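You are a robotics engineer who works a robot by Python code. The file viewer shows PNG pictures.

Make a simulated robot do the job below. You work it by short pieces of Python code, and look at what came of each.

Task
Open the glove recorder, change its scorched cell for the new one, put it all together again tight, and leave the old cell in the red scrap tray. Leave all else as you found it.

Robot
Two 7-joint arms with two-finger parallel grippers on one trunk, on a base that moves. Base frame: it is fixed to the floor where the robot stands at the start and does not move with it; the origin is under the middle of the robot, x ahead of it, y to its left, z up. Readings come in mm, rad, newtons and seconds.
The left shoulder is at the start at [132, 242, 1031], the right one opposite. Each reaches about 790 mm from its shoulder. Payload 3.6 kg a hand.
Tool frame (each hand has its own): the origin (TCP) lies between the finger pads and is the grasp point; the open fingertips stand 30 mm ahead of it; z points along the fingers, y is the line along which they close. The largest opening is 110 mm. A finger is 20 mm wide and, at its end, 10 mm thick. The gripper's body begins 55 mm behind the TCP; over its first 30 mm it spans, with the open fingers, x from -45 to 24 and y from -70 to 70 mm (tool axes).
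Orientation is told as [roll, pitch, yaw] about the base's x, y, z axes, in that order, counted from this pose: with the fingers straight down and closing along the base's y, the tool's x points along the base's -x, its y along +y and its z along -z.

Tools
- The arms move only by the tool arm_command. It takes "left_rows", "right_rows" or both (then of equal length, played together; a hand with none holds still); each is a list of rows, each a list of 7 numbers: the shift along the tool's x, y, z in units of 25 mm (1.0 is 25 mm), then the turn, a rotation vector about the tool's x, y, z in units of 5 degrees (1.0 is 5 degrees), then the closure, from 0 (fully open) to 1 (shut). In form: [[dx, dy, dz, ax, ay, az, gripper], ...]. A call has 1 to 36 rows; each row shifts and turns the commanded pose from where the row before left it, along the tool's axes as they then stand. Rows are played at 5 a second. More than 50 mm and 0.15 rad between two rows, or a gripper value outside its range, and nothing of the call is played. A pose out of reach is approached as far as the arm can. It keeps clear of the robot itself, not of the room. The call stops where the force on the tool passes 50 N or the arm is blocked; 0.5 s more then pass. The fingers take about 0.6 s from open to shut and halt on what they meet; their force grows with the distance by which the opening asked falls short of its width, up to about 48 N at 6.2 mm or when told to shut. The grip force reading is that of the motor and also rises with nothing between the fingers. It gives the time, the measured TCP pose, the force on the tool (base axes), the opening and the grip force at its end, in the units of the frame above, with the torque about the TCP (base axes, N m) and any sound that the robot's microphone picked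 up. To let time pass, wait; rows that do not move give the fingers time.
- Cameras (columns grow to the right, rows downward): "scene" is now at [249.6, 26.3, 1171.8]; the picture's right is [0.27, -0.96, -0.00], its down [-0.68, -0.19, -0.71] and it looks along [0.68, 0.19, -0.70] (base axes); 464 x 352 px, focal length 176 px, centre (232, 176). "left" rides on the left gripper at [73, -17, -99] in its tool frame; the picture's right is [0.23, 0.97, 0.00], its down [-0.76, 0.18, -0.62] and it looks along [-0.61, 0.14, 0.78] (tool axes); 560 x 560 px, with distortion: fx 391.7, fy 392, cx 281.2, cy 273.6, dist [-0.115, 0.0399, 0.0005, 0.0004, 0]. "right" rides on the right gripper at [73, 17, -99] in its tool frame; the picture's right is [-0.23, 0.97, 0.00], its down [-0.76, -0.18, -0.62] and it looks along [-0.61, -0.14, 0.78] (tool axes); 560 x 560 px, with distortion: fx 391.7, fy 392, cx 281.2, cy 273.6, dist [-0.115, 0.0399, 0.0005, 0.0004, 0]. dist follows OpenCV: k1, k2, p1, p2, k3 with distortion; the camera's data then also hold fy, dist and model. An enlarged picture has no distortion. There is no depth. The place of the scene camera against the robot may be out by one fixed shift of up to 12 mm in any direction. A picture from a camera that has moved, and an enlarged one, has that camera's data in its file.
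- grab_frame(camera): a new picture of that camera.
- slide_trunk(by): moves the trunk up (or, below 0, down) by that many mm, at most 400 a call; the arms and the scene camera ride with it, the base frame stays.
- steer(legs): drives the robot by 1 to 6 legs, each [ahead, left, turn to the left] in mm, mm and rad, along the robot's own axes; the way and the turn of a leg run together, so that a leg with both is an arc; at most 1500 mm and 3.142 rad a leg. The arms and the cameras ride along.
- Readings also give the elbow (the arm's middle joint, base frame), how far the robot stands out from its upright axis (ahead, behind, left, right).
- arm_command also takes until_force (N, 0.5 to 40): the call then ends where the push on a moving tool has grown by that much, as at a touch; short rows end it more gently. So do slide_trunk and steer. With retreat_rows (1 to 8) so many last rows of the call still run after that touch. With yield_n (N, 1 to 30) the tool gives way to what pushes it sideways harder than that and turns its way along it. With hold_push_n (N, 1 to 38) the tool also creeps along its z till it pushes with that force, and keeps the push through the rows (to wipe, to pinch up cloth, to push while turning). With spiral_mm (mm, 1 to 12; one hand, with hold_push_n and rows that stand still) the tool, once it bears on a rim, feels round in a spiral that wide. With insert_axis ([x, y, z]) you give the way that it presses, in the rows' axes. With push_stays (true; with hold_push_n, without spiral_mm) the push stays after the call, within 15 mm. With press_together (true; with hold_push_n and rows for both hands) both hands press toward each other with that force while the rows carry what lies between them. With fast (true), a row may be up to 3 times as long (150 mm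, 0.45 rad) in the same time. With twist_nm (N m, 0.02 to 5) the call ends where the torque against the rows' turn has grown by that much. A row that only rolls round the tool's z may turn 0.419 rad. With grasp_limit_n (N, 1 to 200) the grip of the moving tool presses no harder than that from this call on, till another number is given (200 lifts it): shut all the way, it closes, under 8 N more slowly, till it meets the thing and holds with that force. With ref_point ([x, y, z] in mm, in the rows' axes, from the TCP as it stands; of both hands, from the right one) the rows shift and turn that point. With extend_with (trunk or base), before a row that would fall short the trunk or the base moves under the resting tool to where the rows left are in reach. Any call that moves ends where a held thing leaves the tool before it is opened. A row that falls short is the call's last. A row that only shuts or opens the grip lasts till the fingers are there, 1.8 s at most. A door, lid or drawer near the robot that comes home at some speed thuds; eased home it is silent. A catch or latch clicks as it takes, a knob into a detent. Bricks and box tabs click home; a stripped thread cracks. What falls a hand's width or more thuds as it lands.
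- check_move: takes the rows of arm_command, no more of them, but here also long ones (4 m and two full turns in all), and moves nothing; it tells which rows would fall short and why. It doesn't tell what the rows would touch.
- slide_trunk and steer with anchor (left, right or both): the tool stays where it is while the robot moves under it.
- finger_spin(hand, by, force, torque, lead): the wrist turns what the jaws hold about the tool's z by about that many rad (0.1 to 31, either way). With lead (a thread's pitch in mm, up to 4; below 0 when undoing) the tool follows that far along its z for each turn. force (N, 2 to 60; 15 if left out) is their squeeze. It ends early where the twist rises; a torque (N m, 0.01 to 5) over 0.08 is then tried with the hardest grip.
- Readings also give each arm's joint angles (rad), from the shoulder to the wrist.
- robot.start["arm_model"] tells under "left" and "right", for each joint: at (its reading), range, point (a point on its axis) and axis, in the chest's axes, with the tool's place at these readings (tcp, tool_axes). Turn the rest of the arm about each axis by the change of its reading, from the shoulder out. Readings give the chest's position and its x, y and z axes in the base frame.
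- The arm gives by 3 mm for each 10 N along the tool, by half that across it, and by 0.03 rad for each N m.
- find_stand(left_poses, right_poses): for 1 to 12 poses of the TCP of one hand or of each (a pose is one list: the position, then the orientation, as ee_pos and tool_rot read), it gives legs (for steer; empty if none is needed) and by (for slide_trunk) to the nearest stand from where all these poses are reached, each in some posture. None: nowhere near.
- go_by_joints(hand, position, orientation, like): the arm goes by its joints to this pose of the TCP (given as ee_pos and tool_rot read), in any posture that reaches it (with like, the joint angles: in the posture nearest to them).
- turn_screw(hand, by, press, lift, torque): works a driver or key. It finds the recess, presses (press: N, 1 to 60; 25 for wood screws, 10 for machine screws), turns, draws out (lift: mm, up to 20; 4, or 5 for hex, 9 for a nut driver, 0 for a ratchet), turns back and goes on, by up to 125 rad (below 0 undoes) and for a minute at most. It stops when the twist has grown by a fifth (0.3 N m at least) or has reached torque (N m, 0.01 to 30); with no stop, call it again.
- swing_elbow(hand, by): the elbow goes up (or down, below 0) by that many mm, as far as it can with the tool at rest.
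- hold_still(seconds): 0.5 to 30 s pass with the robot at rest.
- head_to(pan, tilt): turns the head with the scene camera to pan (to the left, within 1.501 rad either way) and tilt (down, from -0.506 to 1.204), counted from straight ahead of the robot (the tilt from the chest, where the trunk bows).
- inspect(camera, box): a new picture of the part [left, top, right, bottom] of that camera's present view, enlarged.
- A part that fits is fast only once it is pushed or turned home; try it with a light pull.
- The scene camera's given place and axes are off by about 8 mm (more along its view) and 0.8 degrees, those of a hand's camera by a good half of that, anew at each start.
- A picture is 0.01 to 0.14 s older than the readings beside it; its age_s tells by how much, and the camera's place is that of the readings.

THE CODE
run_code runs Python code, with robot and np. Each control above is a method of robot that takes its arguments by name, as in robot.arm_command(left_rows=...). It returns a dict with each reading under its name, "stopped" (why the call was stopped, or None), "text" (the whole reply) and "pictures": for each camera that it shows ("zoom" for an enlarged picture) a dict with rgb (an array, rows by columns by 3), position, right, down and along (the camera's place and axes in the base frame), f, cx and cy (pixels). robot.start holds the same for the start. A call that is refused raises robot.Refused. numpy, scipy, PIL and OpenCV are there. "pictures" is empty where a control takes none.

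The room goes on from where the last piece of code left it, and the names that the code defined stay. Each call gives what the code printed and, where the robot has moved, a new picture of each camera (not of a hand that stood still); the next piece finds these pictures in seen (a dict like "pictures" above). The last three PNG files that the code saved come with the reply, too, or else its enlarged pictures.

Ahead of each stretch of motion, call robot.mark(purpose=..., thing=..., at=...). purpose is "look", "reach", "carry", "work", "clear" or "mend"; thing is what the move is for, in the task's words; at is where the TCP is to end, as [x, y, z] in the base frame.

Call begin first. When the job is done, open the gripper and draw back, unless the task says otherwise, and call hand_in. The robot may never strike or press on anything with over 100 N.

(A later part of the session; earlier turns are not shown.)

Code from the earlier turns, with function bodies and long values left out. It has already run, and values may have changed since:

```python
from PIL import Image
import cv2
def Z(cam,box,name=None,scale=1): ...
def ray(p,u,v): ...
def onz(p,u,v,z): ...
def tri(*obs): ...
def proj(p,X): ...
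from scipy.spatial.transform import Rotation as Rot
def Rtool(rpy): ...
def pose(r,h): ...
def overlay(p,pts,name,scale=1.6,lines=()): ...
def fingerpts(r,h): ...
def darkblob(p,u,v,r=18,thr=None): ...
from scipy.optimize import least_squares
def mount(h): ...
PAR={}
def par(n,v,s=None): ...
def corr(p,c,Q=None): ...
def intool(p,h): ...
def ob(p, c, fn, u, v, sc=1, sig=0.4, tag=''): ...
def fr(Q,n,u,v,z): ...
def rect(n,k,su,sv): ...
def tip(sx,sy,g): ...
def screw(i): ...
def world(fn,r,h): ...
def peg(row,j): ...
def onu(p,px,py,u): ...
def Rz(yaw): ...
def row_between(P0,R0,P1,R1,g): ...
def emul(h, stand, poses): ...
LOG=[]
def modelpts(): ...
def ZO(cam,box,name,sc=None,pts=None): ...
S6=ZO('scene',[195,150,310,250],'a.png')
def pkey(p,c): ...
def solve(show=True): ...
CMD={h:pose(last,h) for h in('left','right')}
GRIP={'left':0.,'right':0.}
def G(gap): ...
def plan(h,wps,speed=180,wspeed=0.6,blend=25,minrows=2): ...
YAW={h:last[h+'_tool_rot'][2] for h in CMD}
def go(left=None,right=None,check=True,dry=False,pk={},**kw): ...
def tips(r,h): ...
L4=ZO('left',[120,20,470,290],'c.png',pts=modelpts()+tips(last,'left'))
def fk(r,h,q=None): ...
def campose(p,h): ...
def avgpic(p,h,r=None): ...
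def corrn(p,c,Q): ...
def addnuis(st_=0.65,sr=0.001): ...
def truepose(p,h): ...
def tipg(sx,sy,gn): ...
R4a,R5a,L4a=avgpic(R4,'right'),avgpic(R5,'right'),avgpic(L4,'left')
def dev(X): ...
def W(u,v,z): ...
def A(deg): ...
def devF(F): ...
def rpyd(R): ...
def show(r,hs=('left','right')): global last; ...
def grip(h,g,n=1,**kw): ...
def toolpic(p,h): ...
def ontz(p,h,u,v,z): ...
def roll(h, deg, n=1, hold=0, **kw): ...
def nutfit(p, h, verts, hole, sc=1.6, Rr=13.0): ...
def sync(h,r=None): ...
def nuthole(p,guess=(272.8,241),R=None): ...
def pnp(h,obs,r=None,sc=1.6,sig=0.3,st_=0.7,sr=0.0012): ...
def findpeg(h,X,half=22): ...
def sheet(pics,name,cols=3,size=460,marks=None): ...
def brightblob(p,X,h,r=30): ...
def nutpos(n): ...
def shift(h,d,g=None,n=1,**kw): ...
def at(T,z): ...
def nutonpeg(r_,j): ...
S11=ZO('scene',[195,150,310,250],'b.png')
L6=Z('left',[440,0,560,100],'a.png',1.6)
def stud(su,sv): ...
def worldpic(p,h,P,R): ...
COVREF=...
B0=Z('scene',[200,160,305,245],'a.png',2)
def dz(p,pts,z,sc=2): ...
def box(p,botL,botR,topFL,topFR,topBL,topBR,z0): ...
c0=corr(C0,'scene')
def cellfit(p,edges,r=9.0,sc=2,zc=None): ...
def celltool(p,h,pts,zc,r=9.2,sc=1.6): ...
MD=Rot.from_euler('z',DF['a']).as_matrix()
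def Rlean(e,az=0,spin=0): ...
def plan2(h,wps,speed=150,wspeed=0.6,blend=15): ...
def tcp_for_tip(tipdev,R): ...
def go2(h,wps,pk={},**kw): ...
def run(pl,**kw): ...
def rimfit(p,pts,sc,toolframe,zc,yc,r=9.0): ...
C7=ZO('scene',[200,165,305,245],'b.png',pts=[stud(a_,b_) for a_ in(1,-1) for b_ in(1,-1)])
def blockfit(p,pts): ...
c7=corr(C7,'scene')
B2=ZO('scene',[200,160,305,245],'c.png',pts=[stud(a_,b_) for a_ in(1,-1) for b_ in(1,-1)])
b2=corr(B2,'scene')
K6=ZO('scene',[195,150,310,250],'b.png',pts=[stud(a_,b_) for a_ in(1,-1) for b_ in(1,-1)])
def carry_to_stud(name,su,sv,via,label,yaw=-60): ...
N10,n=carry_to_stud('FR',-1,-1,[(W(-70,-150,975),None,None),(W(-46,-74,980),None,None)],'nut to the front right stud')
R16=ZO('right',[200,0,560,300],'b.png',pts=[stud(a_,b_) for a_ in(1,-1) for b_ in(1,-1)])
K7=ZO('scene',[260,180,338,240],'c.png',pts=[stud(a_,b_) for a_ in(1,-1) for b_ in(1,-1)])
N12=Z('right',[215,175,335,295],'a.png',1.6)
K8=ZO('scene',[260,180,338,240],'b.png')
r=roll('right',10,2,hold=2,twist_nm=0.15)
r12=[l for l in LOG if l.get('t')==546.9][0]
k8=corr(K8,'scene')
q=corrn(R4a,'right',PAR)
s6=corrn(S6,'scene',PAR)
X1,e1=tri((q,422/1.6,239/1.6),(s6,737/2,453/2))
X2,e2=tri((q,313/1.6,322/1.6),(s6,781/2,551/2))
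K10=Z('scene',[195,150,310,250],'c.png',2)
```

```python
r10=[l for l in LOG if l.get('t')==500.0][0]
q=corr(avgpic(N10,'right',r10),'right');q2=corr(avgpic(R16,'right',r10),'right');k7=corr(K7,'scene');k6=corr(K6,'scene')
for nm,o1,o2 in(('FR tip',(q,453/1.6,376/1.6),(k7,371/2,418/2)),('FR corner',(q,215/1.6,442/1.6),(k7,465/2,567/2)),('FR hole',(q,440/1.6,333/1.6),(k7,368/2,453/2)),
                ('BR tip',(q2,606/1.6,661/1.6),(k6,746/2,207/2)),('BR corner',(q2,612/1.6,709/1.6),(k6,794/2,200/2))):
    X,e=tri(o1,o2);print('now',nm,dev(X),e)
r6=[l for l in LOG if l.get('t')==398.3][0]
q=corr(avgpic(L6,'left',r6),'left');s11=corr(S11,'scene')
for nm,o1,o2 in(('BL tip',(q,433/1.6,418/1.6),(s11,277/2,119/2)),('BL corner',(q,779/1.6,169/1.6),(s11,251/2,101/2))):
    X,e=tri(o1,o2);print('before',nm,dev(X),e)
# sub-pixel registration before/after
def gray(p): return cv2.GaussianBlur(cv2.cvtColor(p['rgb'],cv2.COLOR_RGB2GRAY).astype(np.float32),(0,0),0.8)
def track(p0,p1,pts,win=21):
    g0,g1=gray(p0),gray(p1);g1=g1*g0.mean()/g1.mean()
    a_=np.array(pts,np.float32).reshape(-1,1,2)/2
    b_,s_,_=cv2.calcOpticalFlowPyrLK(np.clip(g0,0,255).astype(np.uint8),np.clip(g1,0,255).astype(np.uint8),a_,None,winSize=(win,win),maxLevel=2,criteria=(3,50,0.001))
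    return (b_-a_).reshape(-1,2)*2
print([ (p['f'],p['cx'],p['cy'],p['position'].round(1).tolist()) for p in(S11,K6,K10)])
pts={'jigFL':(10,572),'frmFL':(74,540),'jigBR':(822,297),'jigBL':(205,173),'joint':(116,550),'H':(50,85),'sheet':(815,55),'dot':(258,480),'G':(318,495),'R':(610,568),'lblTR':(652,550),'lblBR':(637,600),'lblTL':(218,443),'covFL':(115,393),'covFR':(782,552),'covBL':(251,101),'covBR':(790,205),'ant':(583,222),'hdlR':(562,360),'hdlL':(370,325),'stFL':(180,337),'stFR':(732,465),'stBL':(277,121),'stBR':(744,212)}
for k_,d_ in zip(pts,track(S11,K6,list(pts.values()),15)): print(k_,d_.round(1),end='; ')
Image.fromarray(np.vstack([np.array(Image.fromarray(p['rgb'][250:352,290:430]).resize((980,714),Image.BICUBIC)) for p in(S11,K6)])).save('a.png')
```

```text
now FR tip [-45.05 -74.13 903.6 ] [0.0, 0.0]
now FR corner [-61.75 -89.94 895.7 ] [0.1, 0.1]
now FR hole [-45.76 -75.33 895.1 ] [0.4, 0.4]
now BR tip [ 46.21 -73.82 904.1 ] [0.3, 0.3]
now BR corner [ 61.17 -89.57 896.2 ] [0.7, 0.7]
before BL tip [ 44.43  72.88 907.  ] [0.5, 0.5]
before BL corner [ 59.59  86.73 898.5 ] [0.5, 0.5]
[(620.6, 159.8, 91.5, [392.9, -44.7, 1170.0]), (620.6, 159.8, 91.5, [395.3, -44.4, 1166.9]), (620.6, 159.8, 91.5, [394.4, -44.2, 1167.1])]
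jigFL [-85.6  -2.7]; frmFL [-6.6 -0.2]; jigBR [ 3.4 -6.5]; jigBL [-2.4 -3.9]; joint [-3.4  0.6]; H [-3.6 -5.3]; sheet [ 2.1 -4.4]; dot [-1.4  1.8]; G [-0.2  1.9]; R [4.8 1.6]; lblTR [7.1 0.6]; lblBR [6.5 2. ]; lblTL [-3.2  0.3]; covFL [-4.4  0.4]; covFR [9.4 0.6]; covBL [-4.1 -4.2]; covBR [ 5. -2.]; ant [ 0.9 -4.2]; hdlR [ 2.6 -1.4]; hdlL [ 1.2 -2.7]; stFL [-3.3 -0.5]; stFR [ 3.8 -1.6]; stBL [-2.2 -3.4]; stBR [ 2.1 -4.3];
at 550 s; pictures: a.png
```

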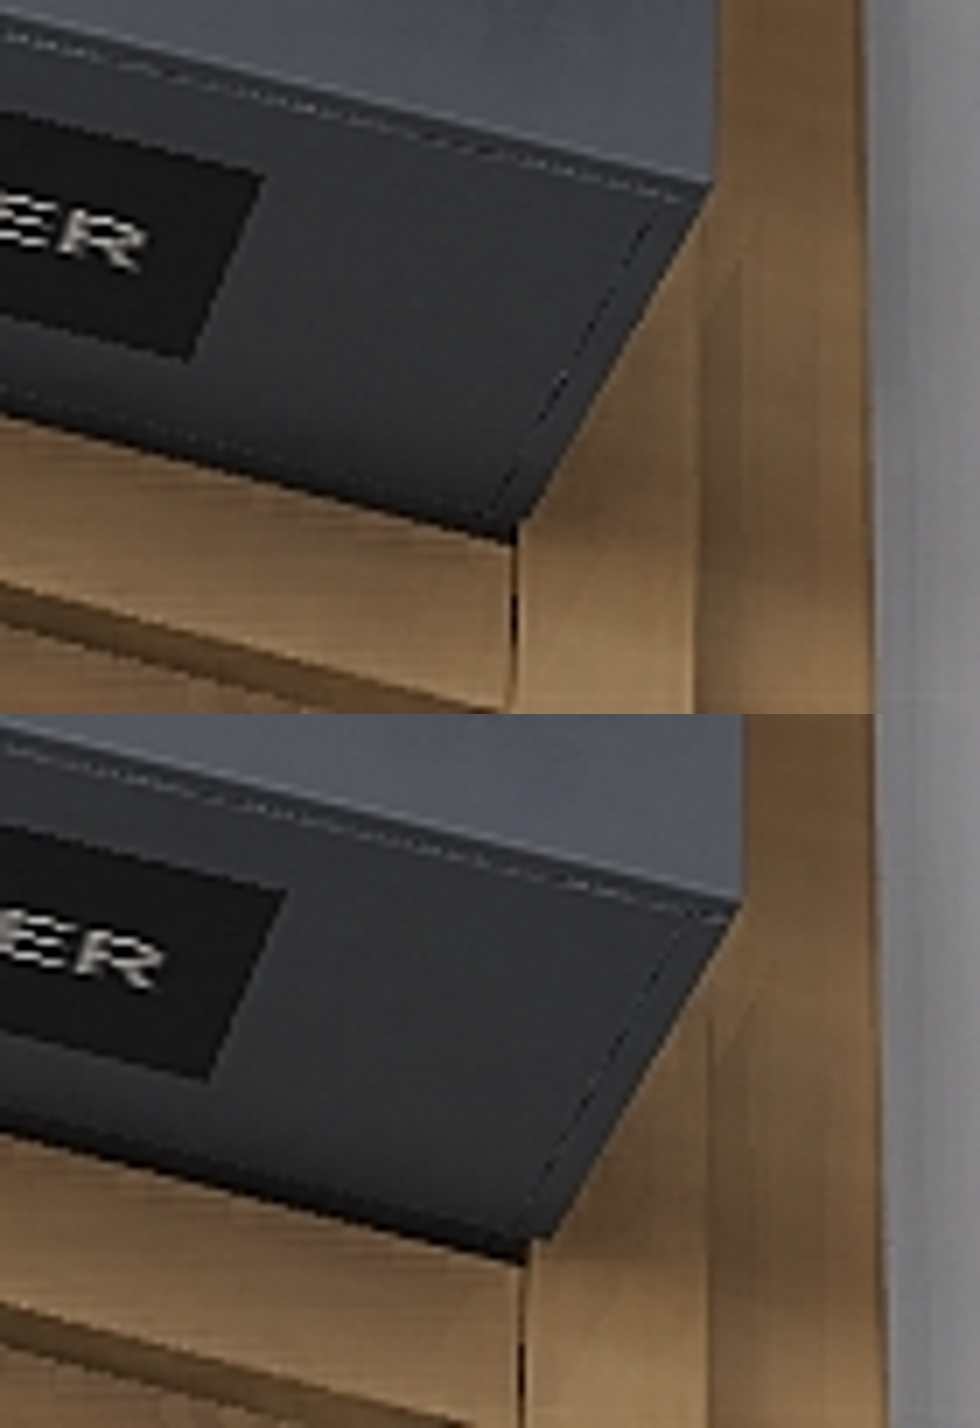

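```python
def X3(p,u,v,kind,val):
    return onz(p,u/2,v/2,val) if kind=='z' else onu(p,u/2,v/2,val)
stat=[((74,536),'z',836.8),((116,548),'z',833),((822,297),'z',827.5),((205,173),'z',827.5),((50,80),'z',832.8),((180,337),'z',905),((732,465),'z',905),((277,121),'z',905),((744,212),'z',905),((726,652),'z',836.8)]
cov=[((258,480),'u',-61.8),((318,495),'u',-61.8),((370,505),'u',-61.8),((470,532),'u',-61.8),((540,550),'u',-61.8),((610,568),'u',-61.8),((652,550),'u',-61.8),((637,600),'u',-61.8),((218,443),'u',-61.8),((218,497),'u',-61.8),((115,393),'z',895),((782,552),'z',895),((251,101),'z',895),((790,205),'z',895),((583,228),'z',898),((562,360),'z',897),((370,325),'z',897)]
def fitmove(pa,pb,items,cam_b,prior=None):
    D=track(pa,pb,[i[0] for i in items],13)
    X=np.array([X3(corr(pa,'scene'),*i[0],i[1],i[2]) for i in items]);uv=(np.array([i[0] for i in items])+D)/2
    C=W(0,0,870)
    def res(x):
        Y=(X-C)@Rot.from_rotvec(MD@x[3:]).as_matrix().T+C+MD@x[:3]
        return np.r_[(np.array([proj(cam_b,y) for y in Y])-uv).ravel()/0.3,x[:3]/5,x[3:]/0.02]
    s=least_squares(res,np.zeros(6),loss='soft_l1');sd=np.sqrt(np.diag(np.linalg.inv(s.jac.T@s.jac)))
    print(s.x[:3].round(2),np.degrees(s.x[3:]).round(2),'sd',sd[:3].round(2),np.degrees(sd[3:]).round(2),'res',np.abs(s.fun[:-6]).reshape(-1,2).max(1).round(1))
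    return s.x
xs=fitmove(S11,K6,stat,k6);xc=fitmove(S11,K6,cov,k6)
dx=xc-xs;print('cover rel',dx[:3],np.degrees(dx[3:]))
for nm,pt in(('FR',(-62,-89,25)),('FL',(-62,89,25)),('BR',(62,-89,25)),('BL',(62,89,25))): print(nm,dx[:3]+np.cross(dx[3:],pt))
print('rim',dev(onu(c0,49/2,492/2,-62)),dev(onu(c0,793/2,678/2,-62)),dev(onu(c7,47/2,490/2,-62)),dev(onu(c7,796/2,677/2,-62)))
a_=Z('scene',[190,205,240,243],'a.png',2);b_=Z('scene',[262,218,312,256],'b.png',2)
Image.fromarray(C7['rgb'][250:352,310:440]).resize((910,714),Image.BICUBIC).save('c.png')
```

```text
[ 0.11 -0.21  0.49] [-0.02 -0.27  0.07] sd [0.21 0.08 0.25] [0.07 0.11 0.05] res [4.2 0.2 3.5 0.3 1.1 0.8 2.2 2.1 2.  3.6]
[-1.21 -0.52  1.77] [0.28 0.34 0.43] sd [0.17 0.09 0.25] [0.17 0.14 0.1 ] res [0.5 0.5 0.6 0.3 0.4 0.9 1.  1.7 1.4 0.7 1.  0.  0.4 3.1 6.1 1.4 1.6]
cover rel [-1.31 -0.31  1.28] [0.3  0.61 0.36]
FR [-0.49 -0.83  1.47]
FL [-1.61 -0.83  2.4 ]
BR [-0.49 -0.05  0.15]
BL [-1.61 -0.05  1.09]
rim [-61.95  89.13 839.05] [-62.05 -88.35 841.03] [-61.95  88.4  840.07] [-62.05 -87.94 842.07]
at 550 s; pictures: a.png, b.png, c.png
```

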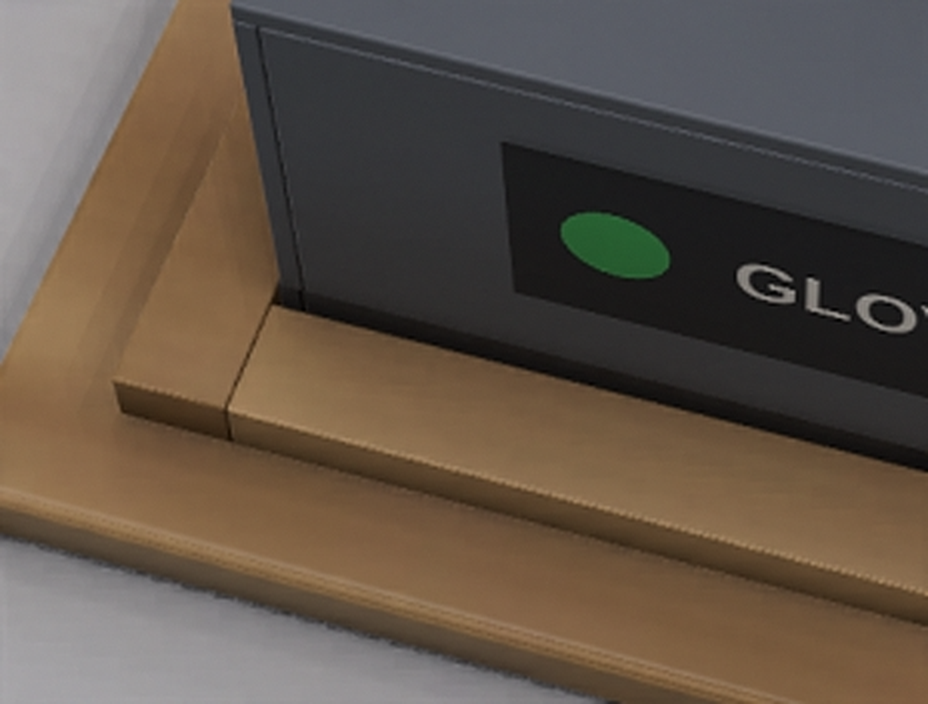

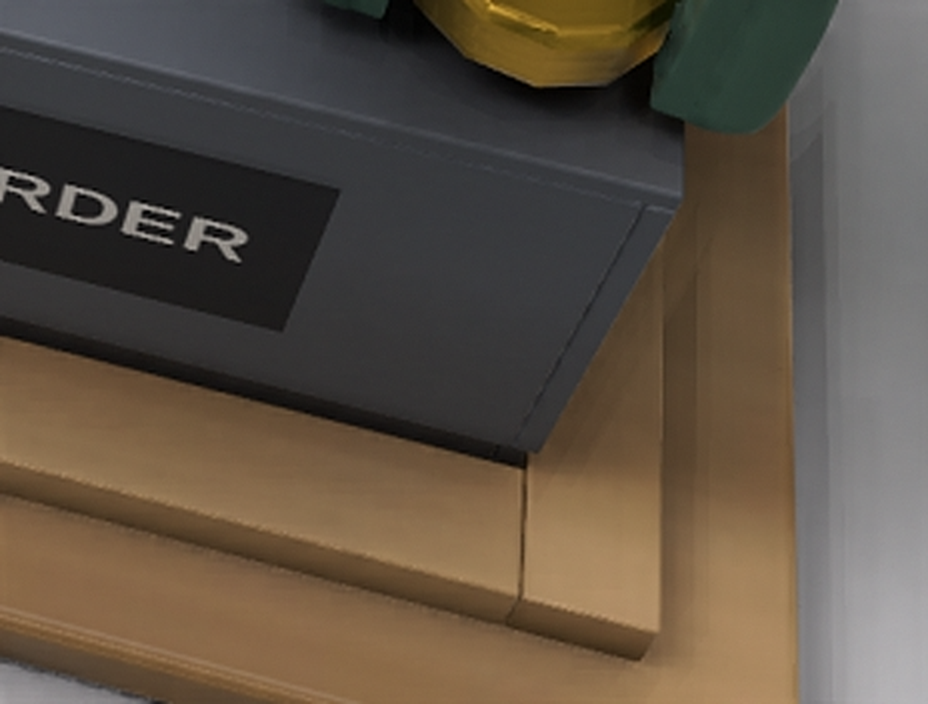

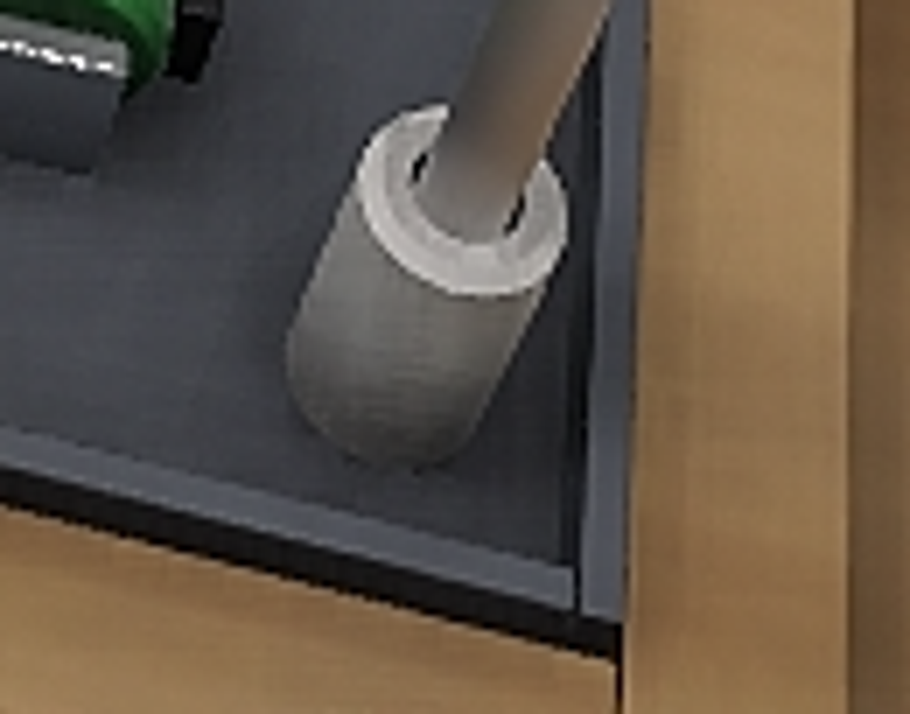

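```python
stat=[((244,60),'z',905),((132,315),'z',905),((792,166),'z',905),((778,463),'z',905),((245,90),'u',43),((135,348),'u',-49),((786,197),'u',43),((768,497),'u',-49),((155,118),'z',827.5),((886,263),'z',827.5),((51,557),'z',836.8),((840,266),'z',836.8),((75,502),'z',838),((772,680),'z',840)]
brd=[((225,135),'z',861),((95,442),'z',861),((775,610),'z',861),((793,250),'z',861),((287,156),'z',887.6),((406,177),'z',887.6),((578,214),'z',887.6),((707,238),'z',887.6),((554,351),'z',887.6),((693,379),'z',887.6),((424,354),'z',877),((486,366),'z',877),((454,243),'z',877),((520,450),'z',862),((686,489),'z',862),((201,415),'z',862),((364,455),'z',862),((465,440),'z',861),((262,248),'z',862),((698,341),'z',862)]
xs=fitmove(B0,B2,stat,b2);xc=fitmove(B0,B2,brd,b2);dx=xc-xs;print('board rel',dx[:3],np.degrees(dx[3:]))
def crop(p,box,k=6): return np.array(Image.fromarray(p['rgb'][box[1]:box[3],box[0]:box[2]]).resize(((box[2]-box[0])*k,(box[3]-box[1])*k),Image.BICUBIC))
Image.fromarray(np.hstack([crop(p,(335,220,410,345)) for p in(B0,B2)])).save('a.png')
Image.fromarray(np.hstack([crop(p,(25,145,100,270)) for p in(B0,B2)])).save('b.png')
Image.fromarray(np.vstack([np.hstack([crop(p,bx,8) for bx in((70,155,110,195),(345,220,385,260),(120,45,160,85),(350,92,390,132))]) for p in(S11,COVREF['scene'],K6,K10)])).save('c.png')
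```

```text
[ 0.06 -0.09  0.  ] [-0.03  0.12  0.07] sd [0.12 0.05 0.16] [0.05 0.06 0.04] res [0.6 0.9 0.6 0.2 0.6 1.5 0.8 0.8 1.  0.3 0.2 0.8 0.3 0.7]
[ 0.24 -0.27 -0.17] [0.08 0.07 0.11] sd [0.18 0.04 0.23] [0.09 0.12 0.06] res [0.6 1.1 1.2 0.4 0.7 0.8 0.1 1.  0.2 0.3 0.5 0.2 0.4 0.2 0.6 0.6 0.2 0.2 0.4 0.6]
board rel [ 0.18 -0.18 -0.17] [ 0.11 -0.05  0.04]
at 550 s; pictures: a.png, b.png, c.png
```

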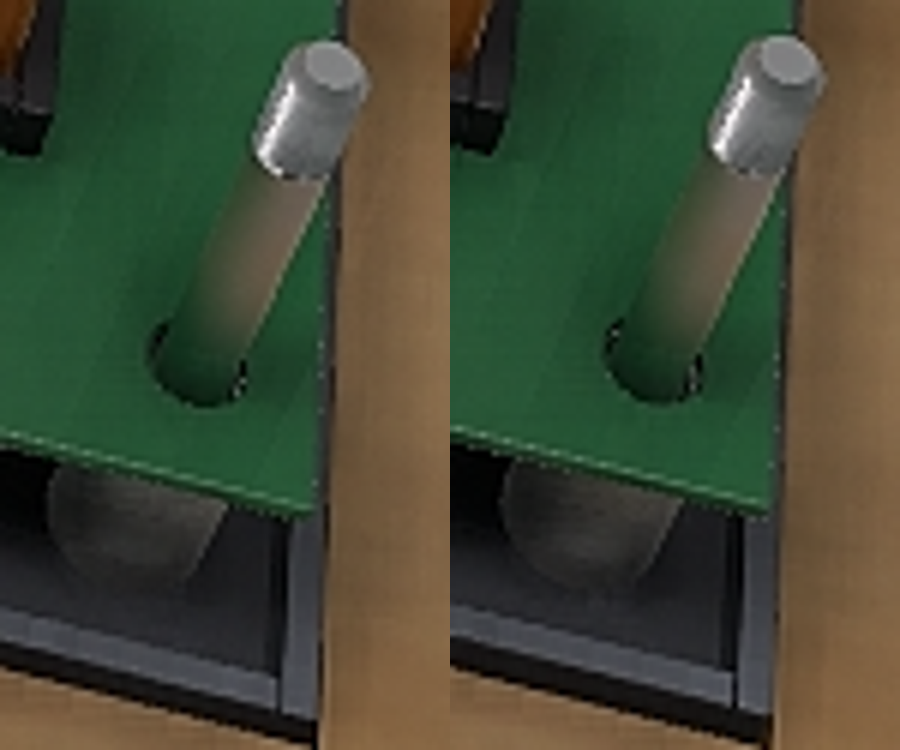

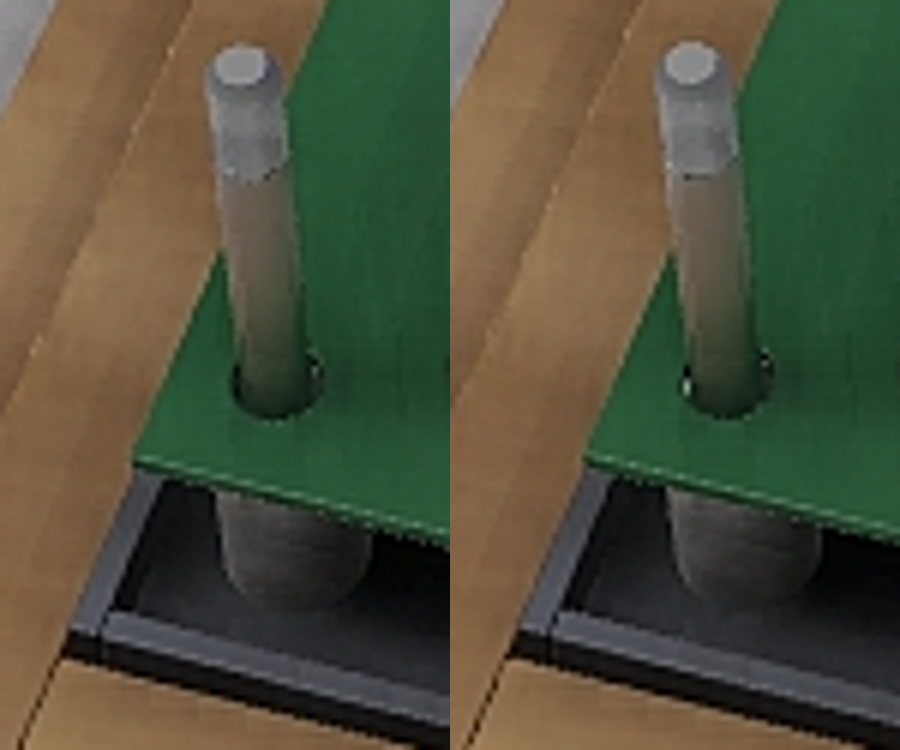

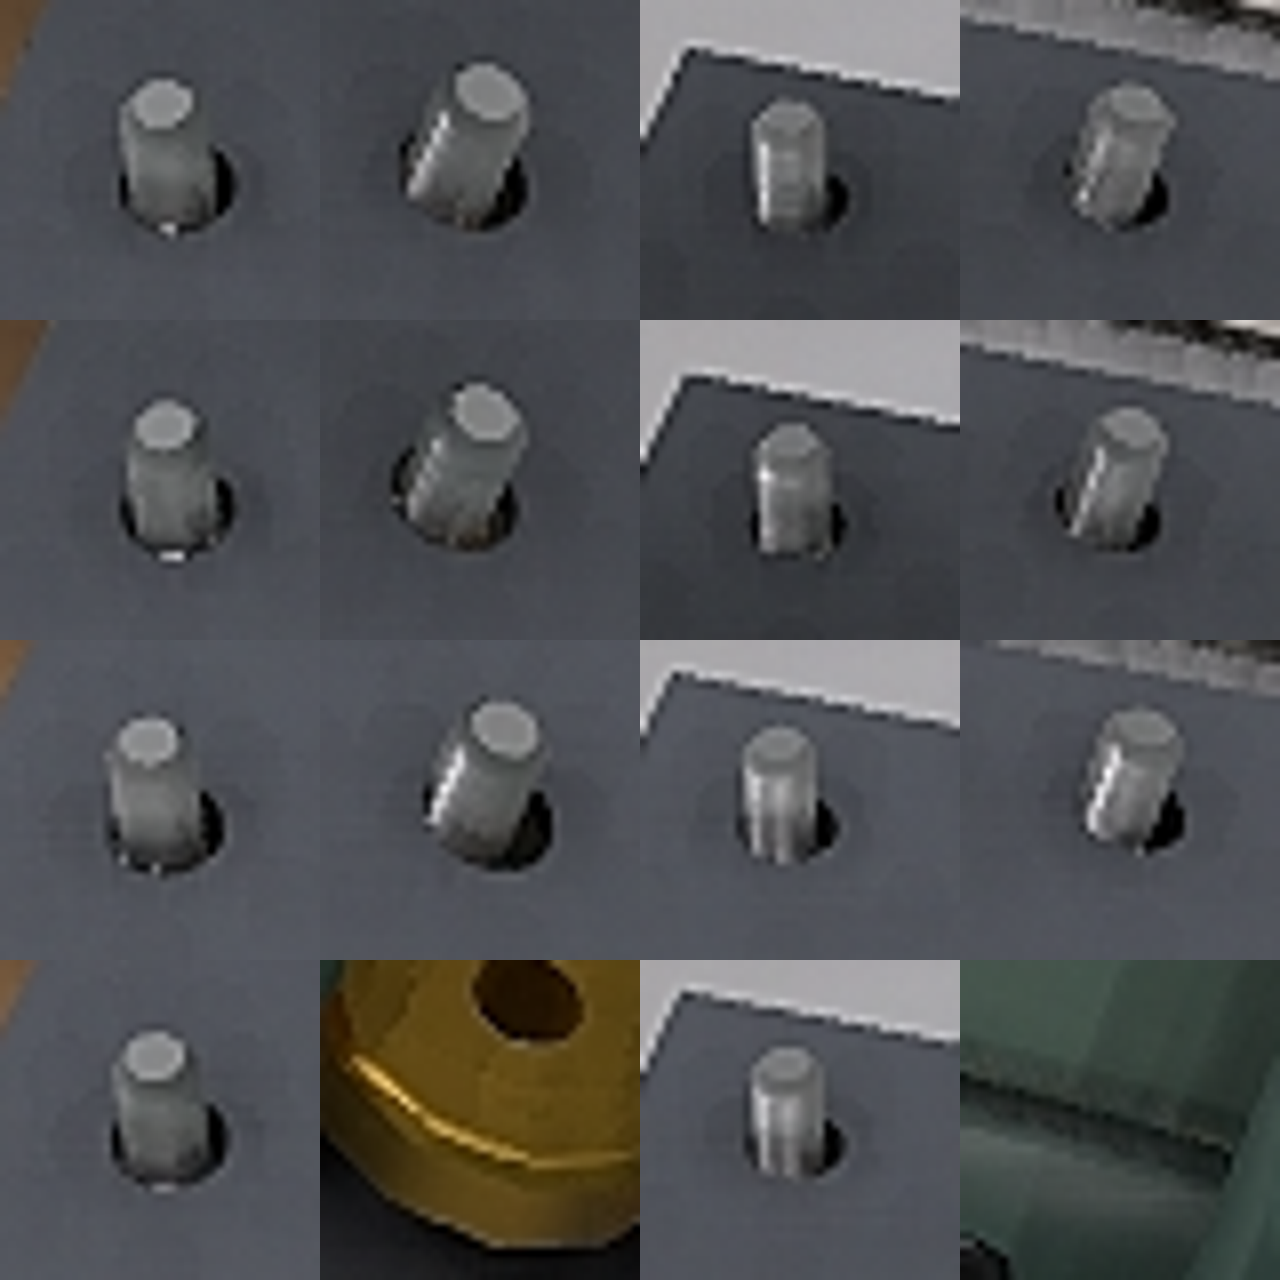

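```python
Q1=Z('left',[212,285,332,375],'a.png',1.6)
Q2=Z('right',[220,0,390,200],'b.png',1.6)
Image.fromarray(crop(L4,(110,475,360,560),4)).save('c.png')
```

```text
at 550 s; pictures: a.png, b.png, c.png
```

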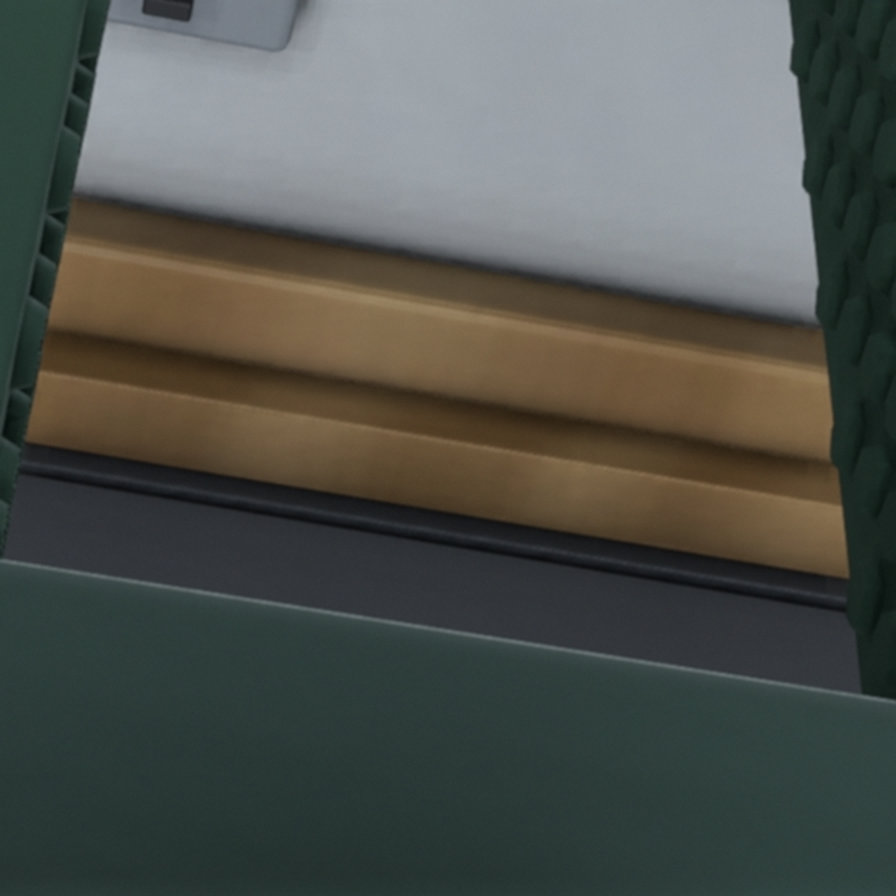

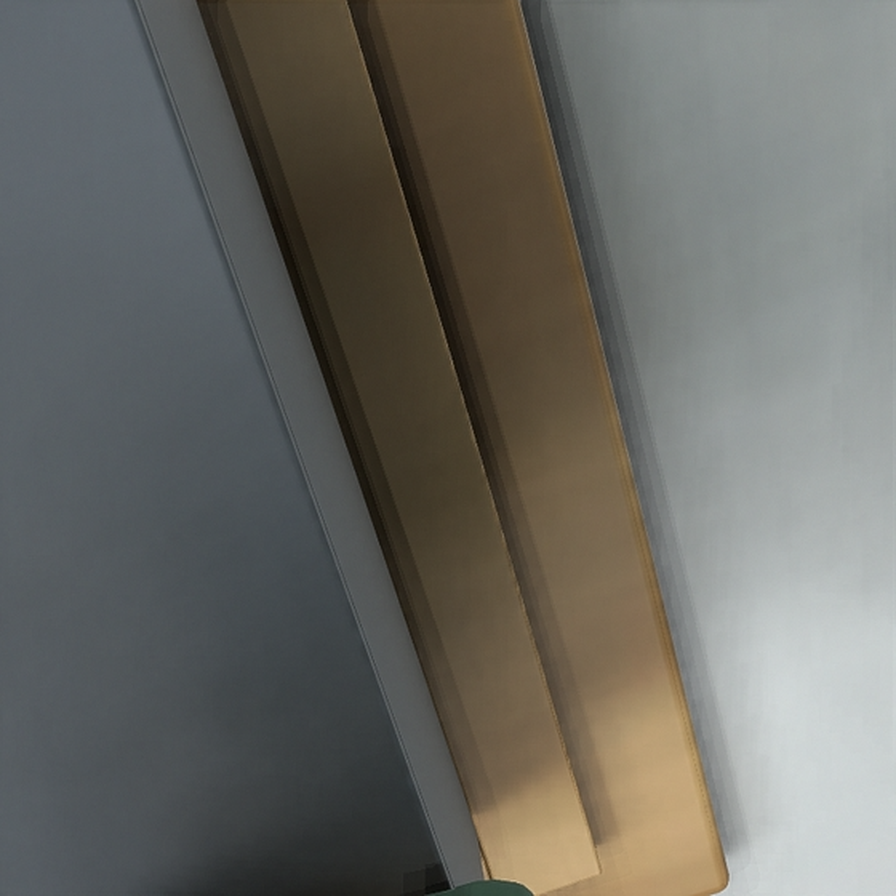

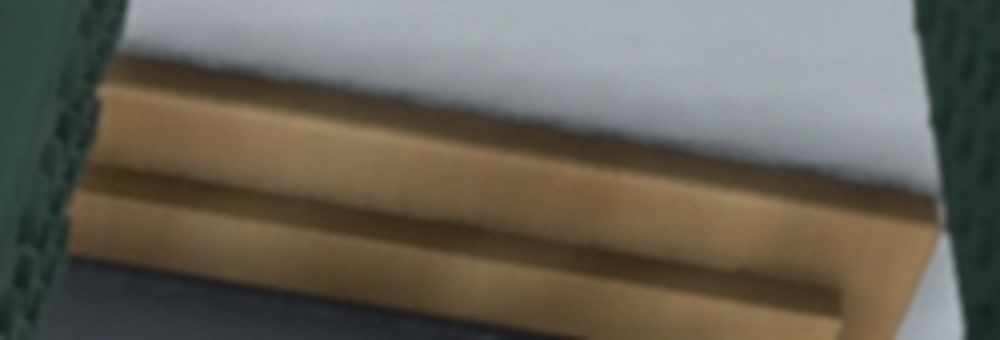

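```python
sync('right')
robot.mark(purpose='mend',thing='front right nut, to free the cover',at=list(W(-46,-74,932.5)))
def unroll(h,deg,n,dzs=0,hold=0):
    r=robot.arm_command(**{h+'_rows':[[0,0,dzs/25/n,0,0,deg/5/n,GRIP[h]]]*n+[[0,0,0,0,0,0,GRIP[h]]]*hold})
    CMD[h]=(CMD[h][0]+CMD[h][1]@[0,0,dzs],CMD[h][1]@Rot.from_euler('z',np.radians(deg)).as_matrix());YAW[h]-=np.radians(deg)
    show(r,[h]);return r
YAW['right']=A(-186.6)
r=unroll('right',-15,3)
r=unroll('right',-20,2)
r=unroll('right',-140,8,dzs=-0.5)
N15=Z('right',[215,175,335,295],'a.png',1.6)
K11=Z('scene',[195,150,310,250],'b.png',2)
Q3=Z('left',[212,285,332,375],'c.png',1.6)
```

```text
sync right [-45.66 -73.63 931.12] [   0.02    0.1  -186.57]
t 550.9 stopped: None
right dev [-45.7 -73.9 931.9] rot [   0.      0.17 -171.34] F [1.6 0.7 2. ] T [ 0.02 -0.04 -0.19] gap 23.4 gf 22.7 q [ 2.27  0.35 -1.65  1.95 -1.79  1.8   0.86]
t 551.6 stopped: None
right dev [-45.8 -73.9 931.9] rot [   0.11    0.   -151.17] F [2.2 0.7 2.4] T [ 0.01 -0.04 -0.06] gap 23.4 gf 22.4 q [ 2.28  0.35 -1.67  1.95 -1.77  1.78  0.51]
t 553.5 stopped: None
right dev [-45.7 -73.9 932.3] rot [  0.    -0.11 -11.2 ] F [ 1.1  1.1 -0.2] T [0.02 0.01 0.03] gap 23.4 gf 22.3 q [ 2.36  0.34 -1.74  1.95 -1.68  1.68 -1.92]
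at 554 s; pictures: scene, right, a.png, b.png, c.png
```

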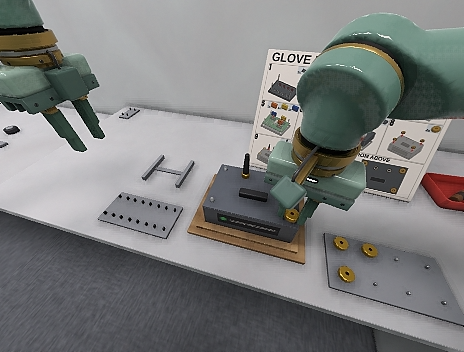

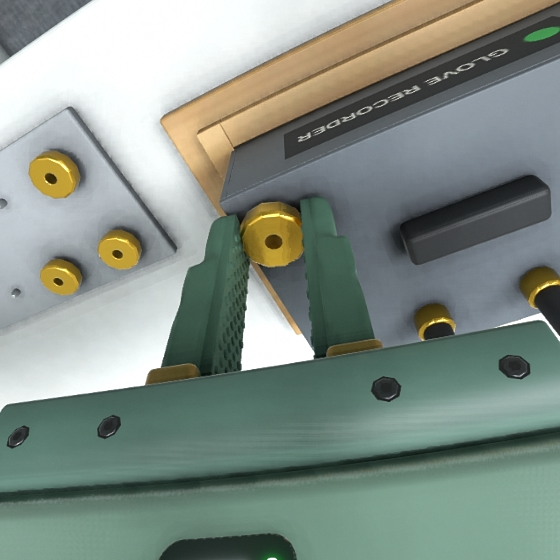

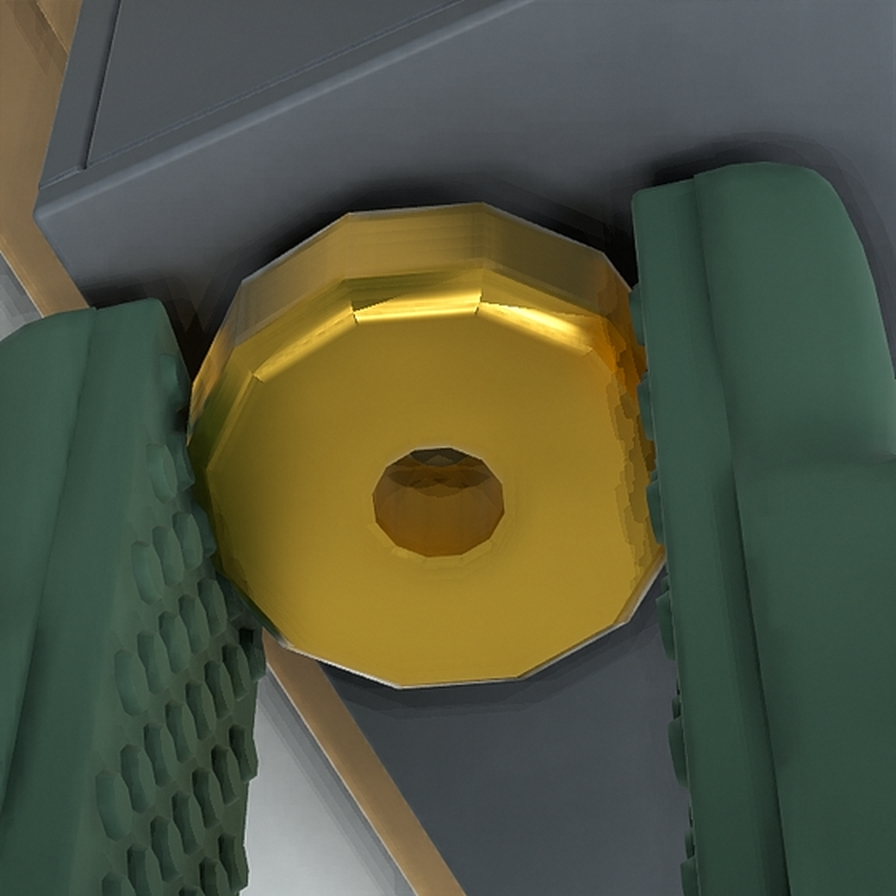

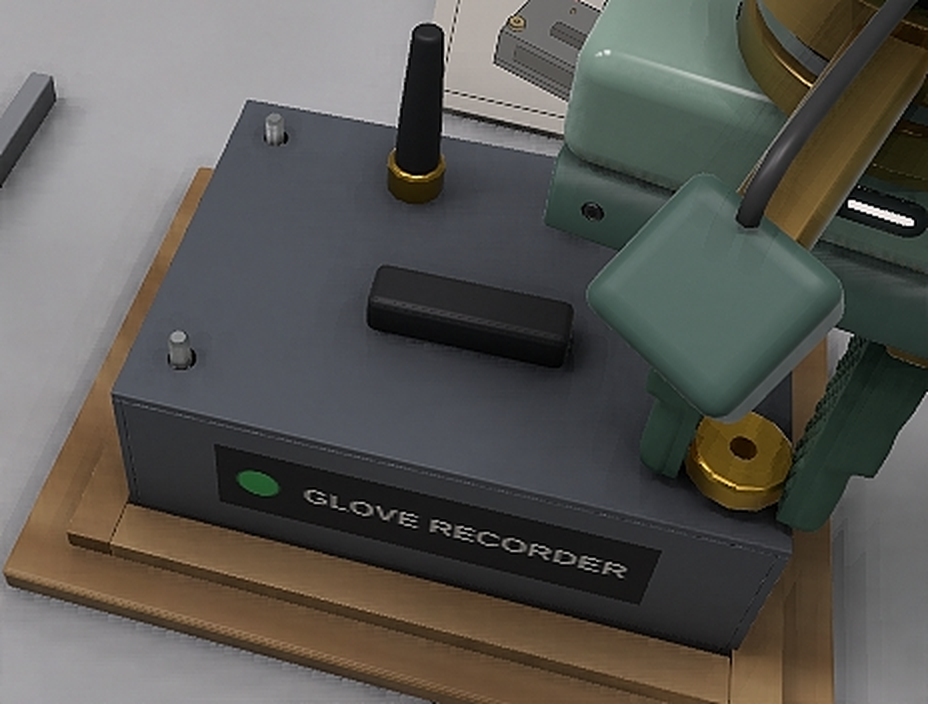

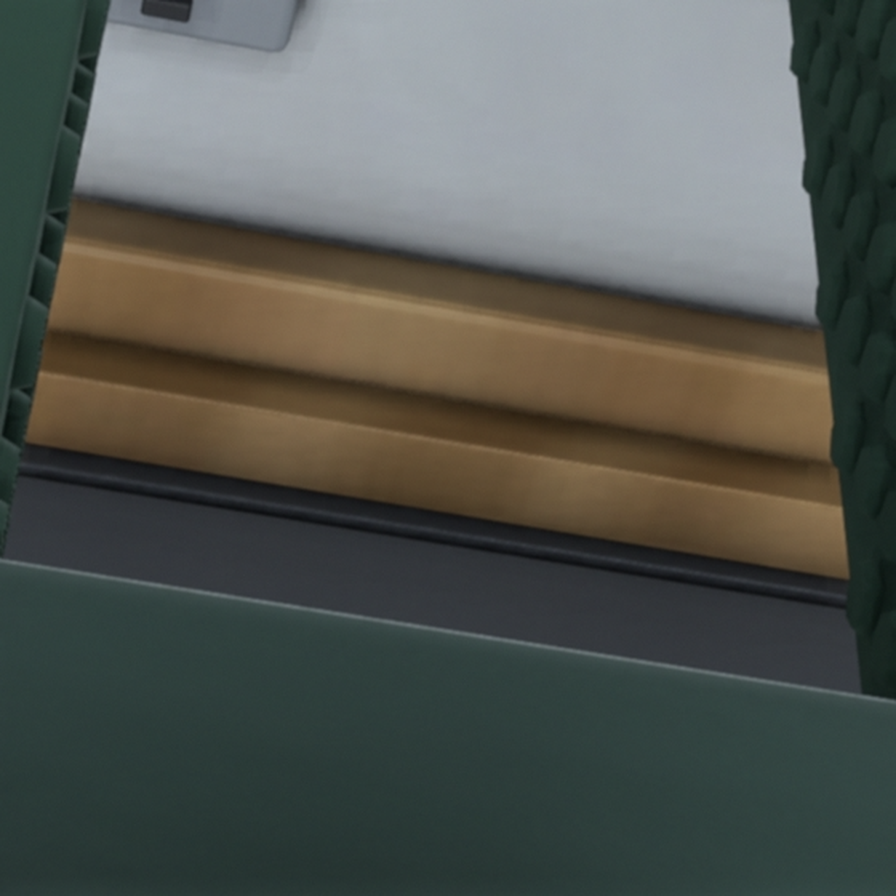

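```python
sync('right');YAW['right']=A(-11.2)
r=grip('right',G(34))
robot.mark(purpose='mend',thing='cover of the glove recorder, to seat it',at=list(W(-16.6,-1.2,928.7)))
c=dev(CMD['right'][0])
r=go(right=[(W(c[0],c[1],952),None,None),(W(-16.6,-1.2,954),A(-88),G(28)),(W(-16.6,-1.2,928.9),A(-90),None)],pk=dict(blend=10,speed=120))
R17=Z('right',[190,120,370,320],'a.png',1.6)
R18=ZO('right',[0,0,560,330],'b.png',pts=[stud(a_,b_) for a_ in(1,-1) for b_ in(1,-1)])
print(dev(campose(R17,'right')[0]))
```

```text
sync right [-45.25 -74.09 931.48] [  0.06  -0.1  -11.17]
t 554.1 stopped: None
right dev [-46.1 -74.  932.8] rot [  0.06   0.06 -11.2 ] F [ 0.6 -1.3 -0.5] T [-0.05 -0.   -0.03] gap 34.5 gf 0.0 q [ 2.36  0.34 -1.74  1.95 -1.67  1.69 -1.92]
left_mean force: [-0.11, 0.02, 0.12] | right_mean force: [0.62, 0.4, -0.42]
{'left_mean force': [-0.11, 0.02, 0.12], 'right_mean force': [0.62, 0.4, -0.42]}
t 557.5 stopped: None
right dev [-17.8  -1.1 929.6] rot [  0.06  -0.11 -89.93] F [-0.6  0.9 -0.7] T [-0.01  0.   -0.01] gap 28.5 gf 0.1 q [ 2.3   0.1  -1.72  1.65 -1.7   1.73 -0.61]
 err right [-1.2  0.1  0.7]
[-17.38  -0.79 928.23]
at 558 s; pictures: scene, right, a.png, b.png
```

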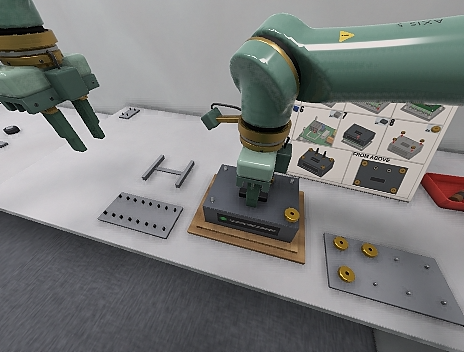

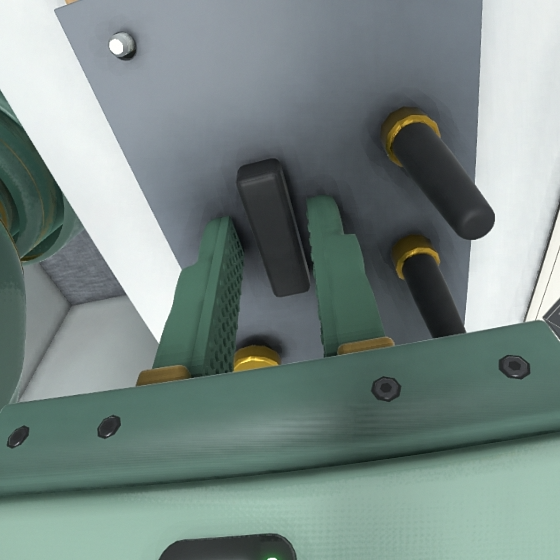

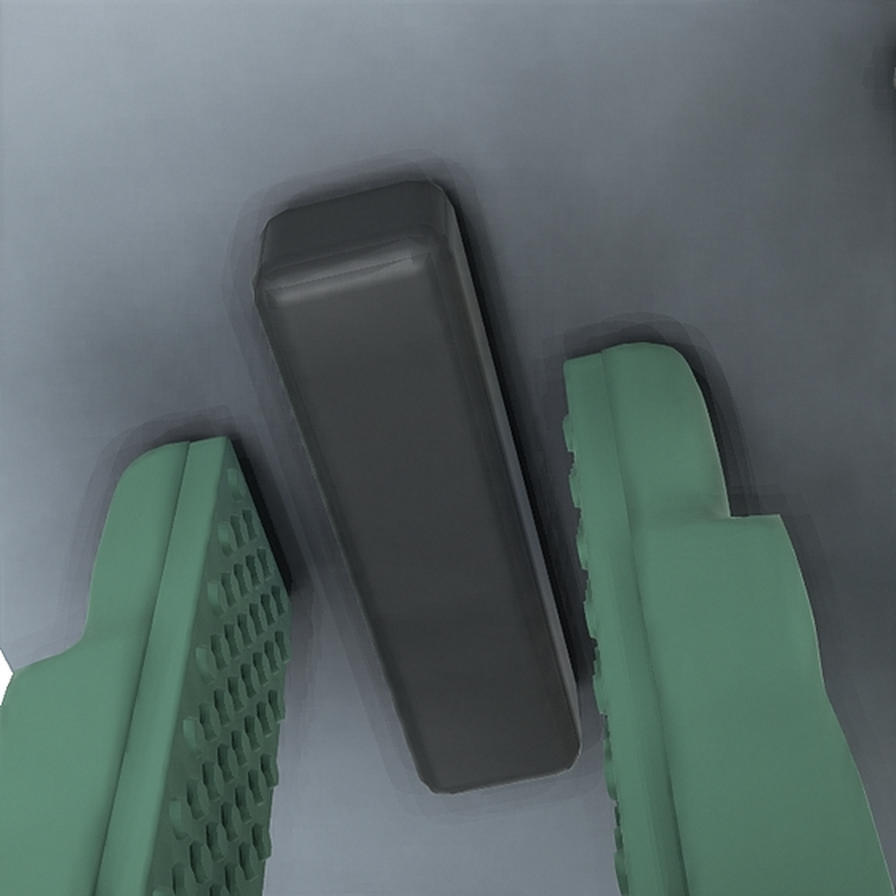

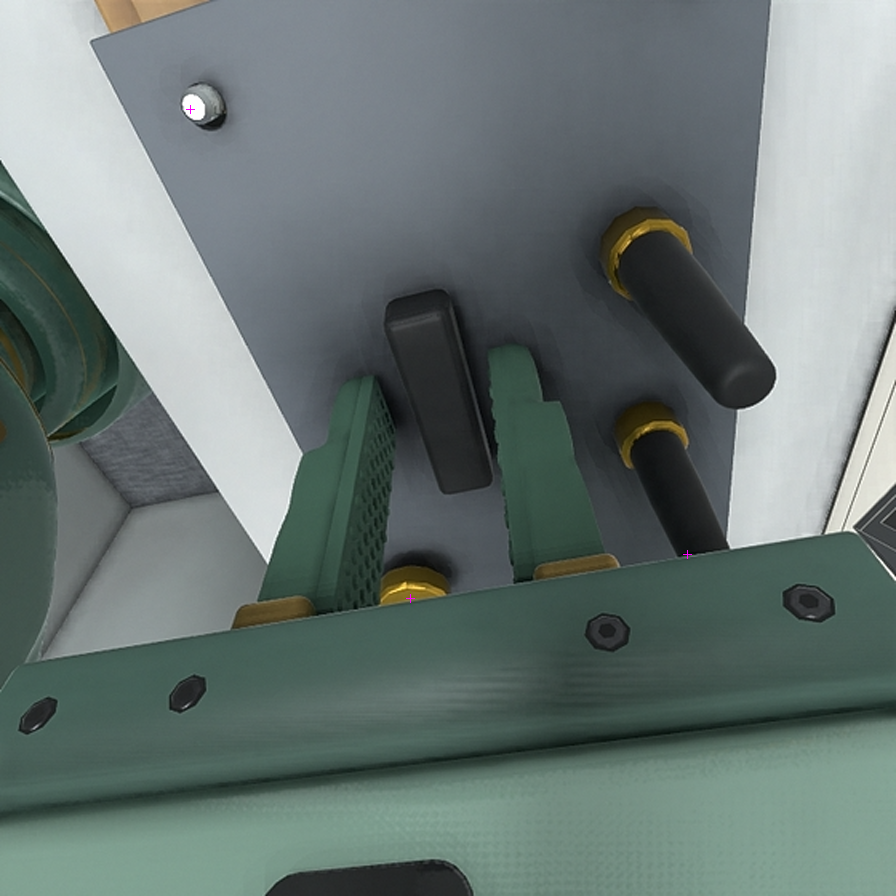

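```python
F1=Z('right',[45,0,145,100],'a.png',1.6)
F2=Z('scene',[195,180,245,218],'b.png',2)
F3=Z('scene',[195,150,310,250],'c.png',2)
```

```text
at 558 s; pictures: a.png, b.png, c.png
```

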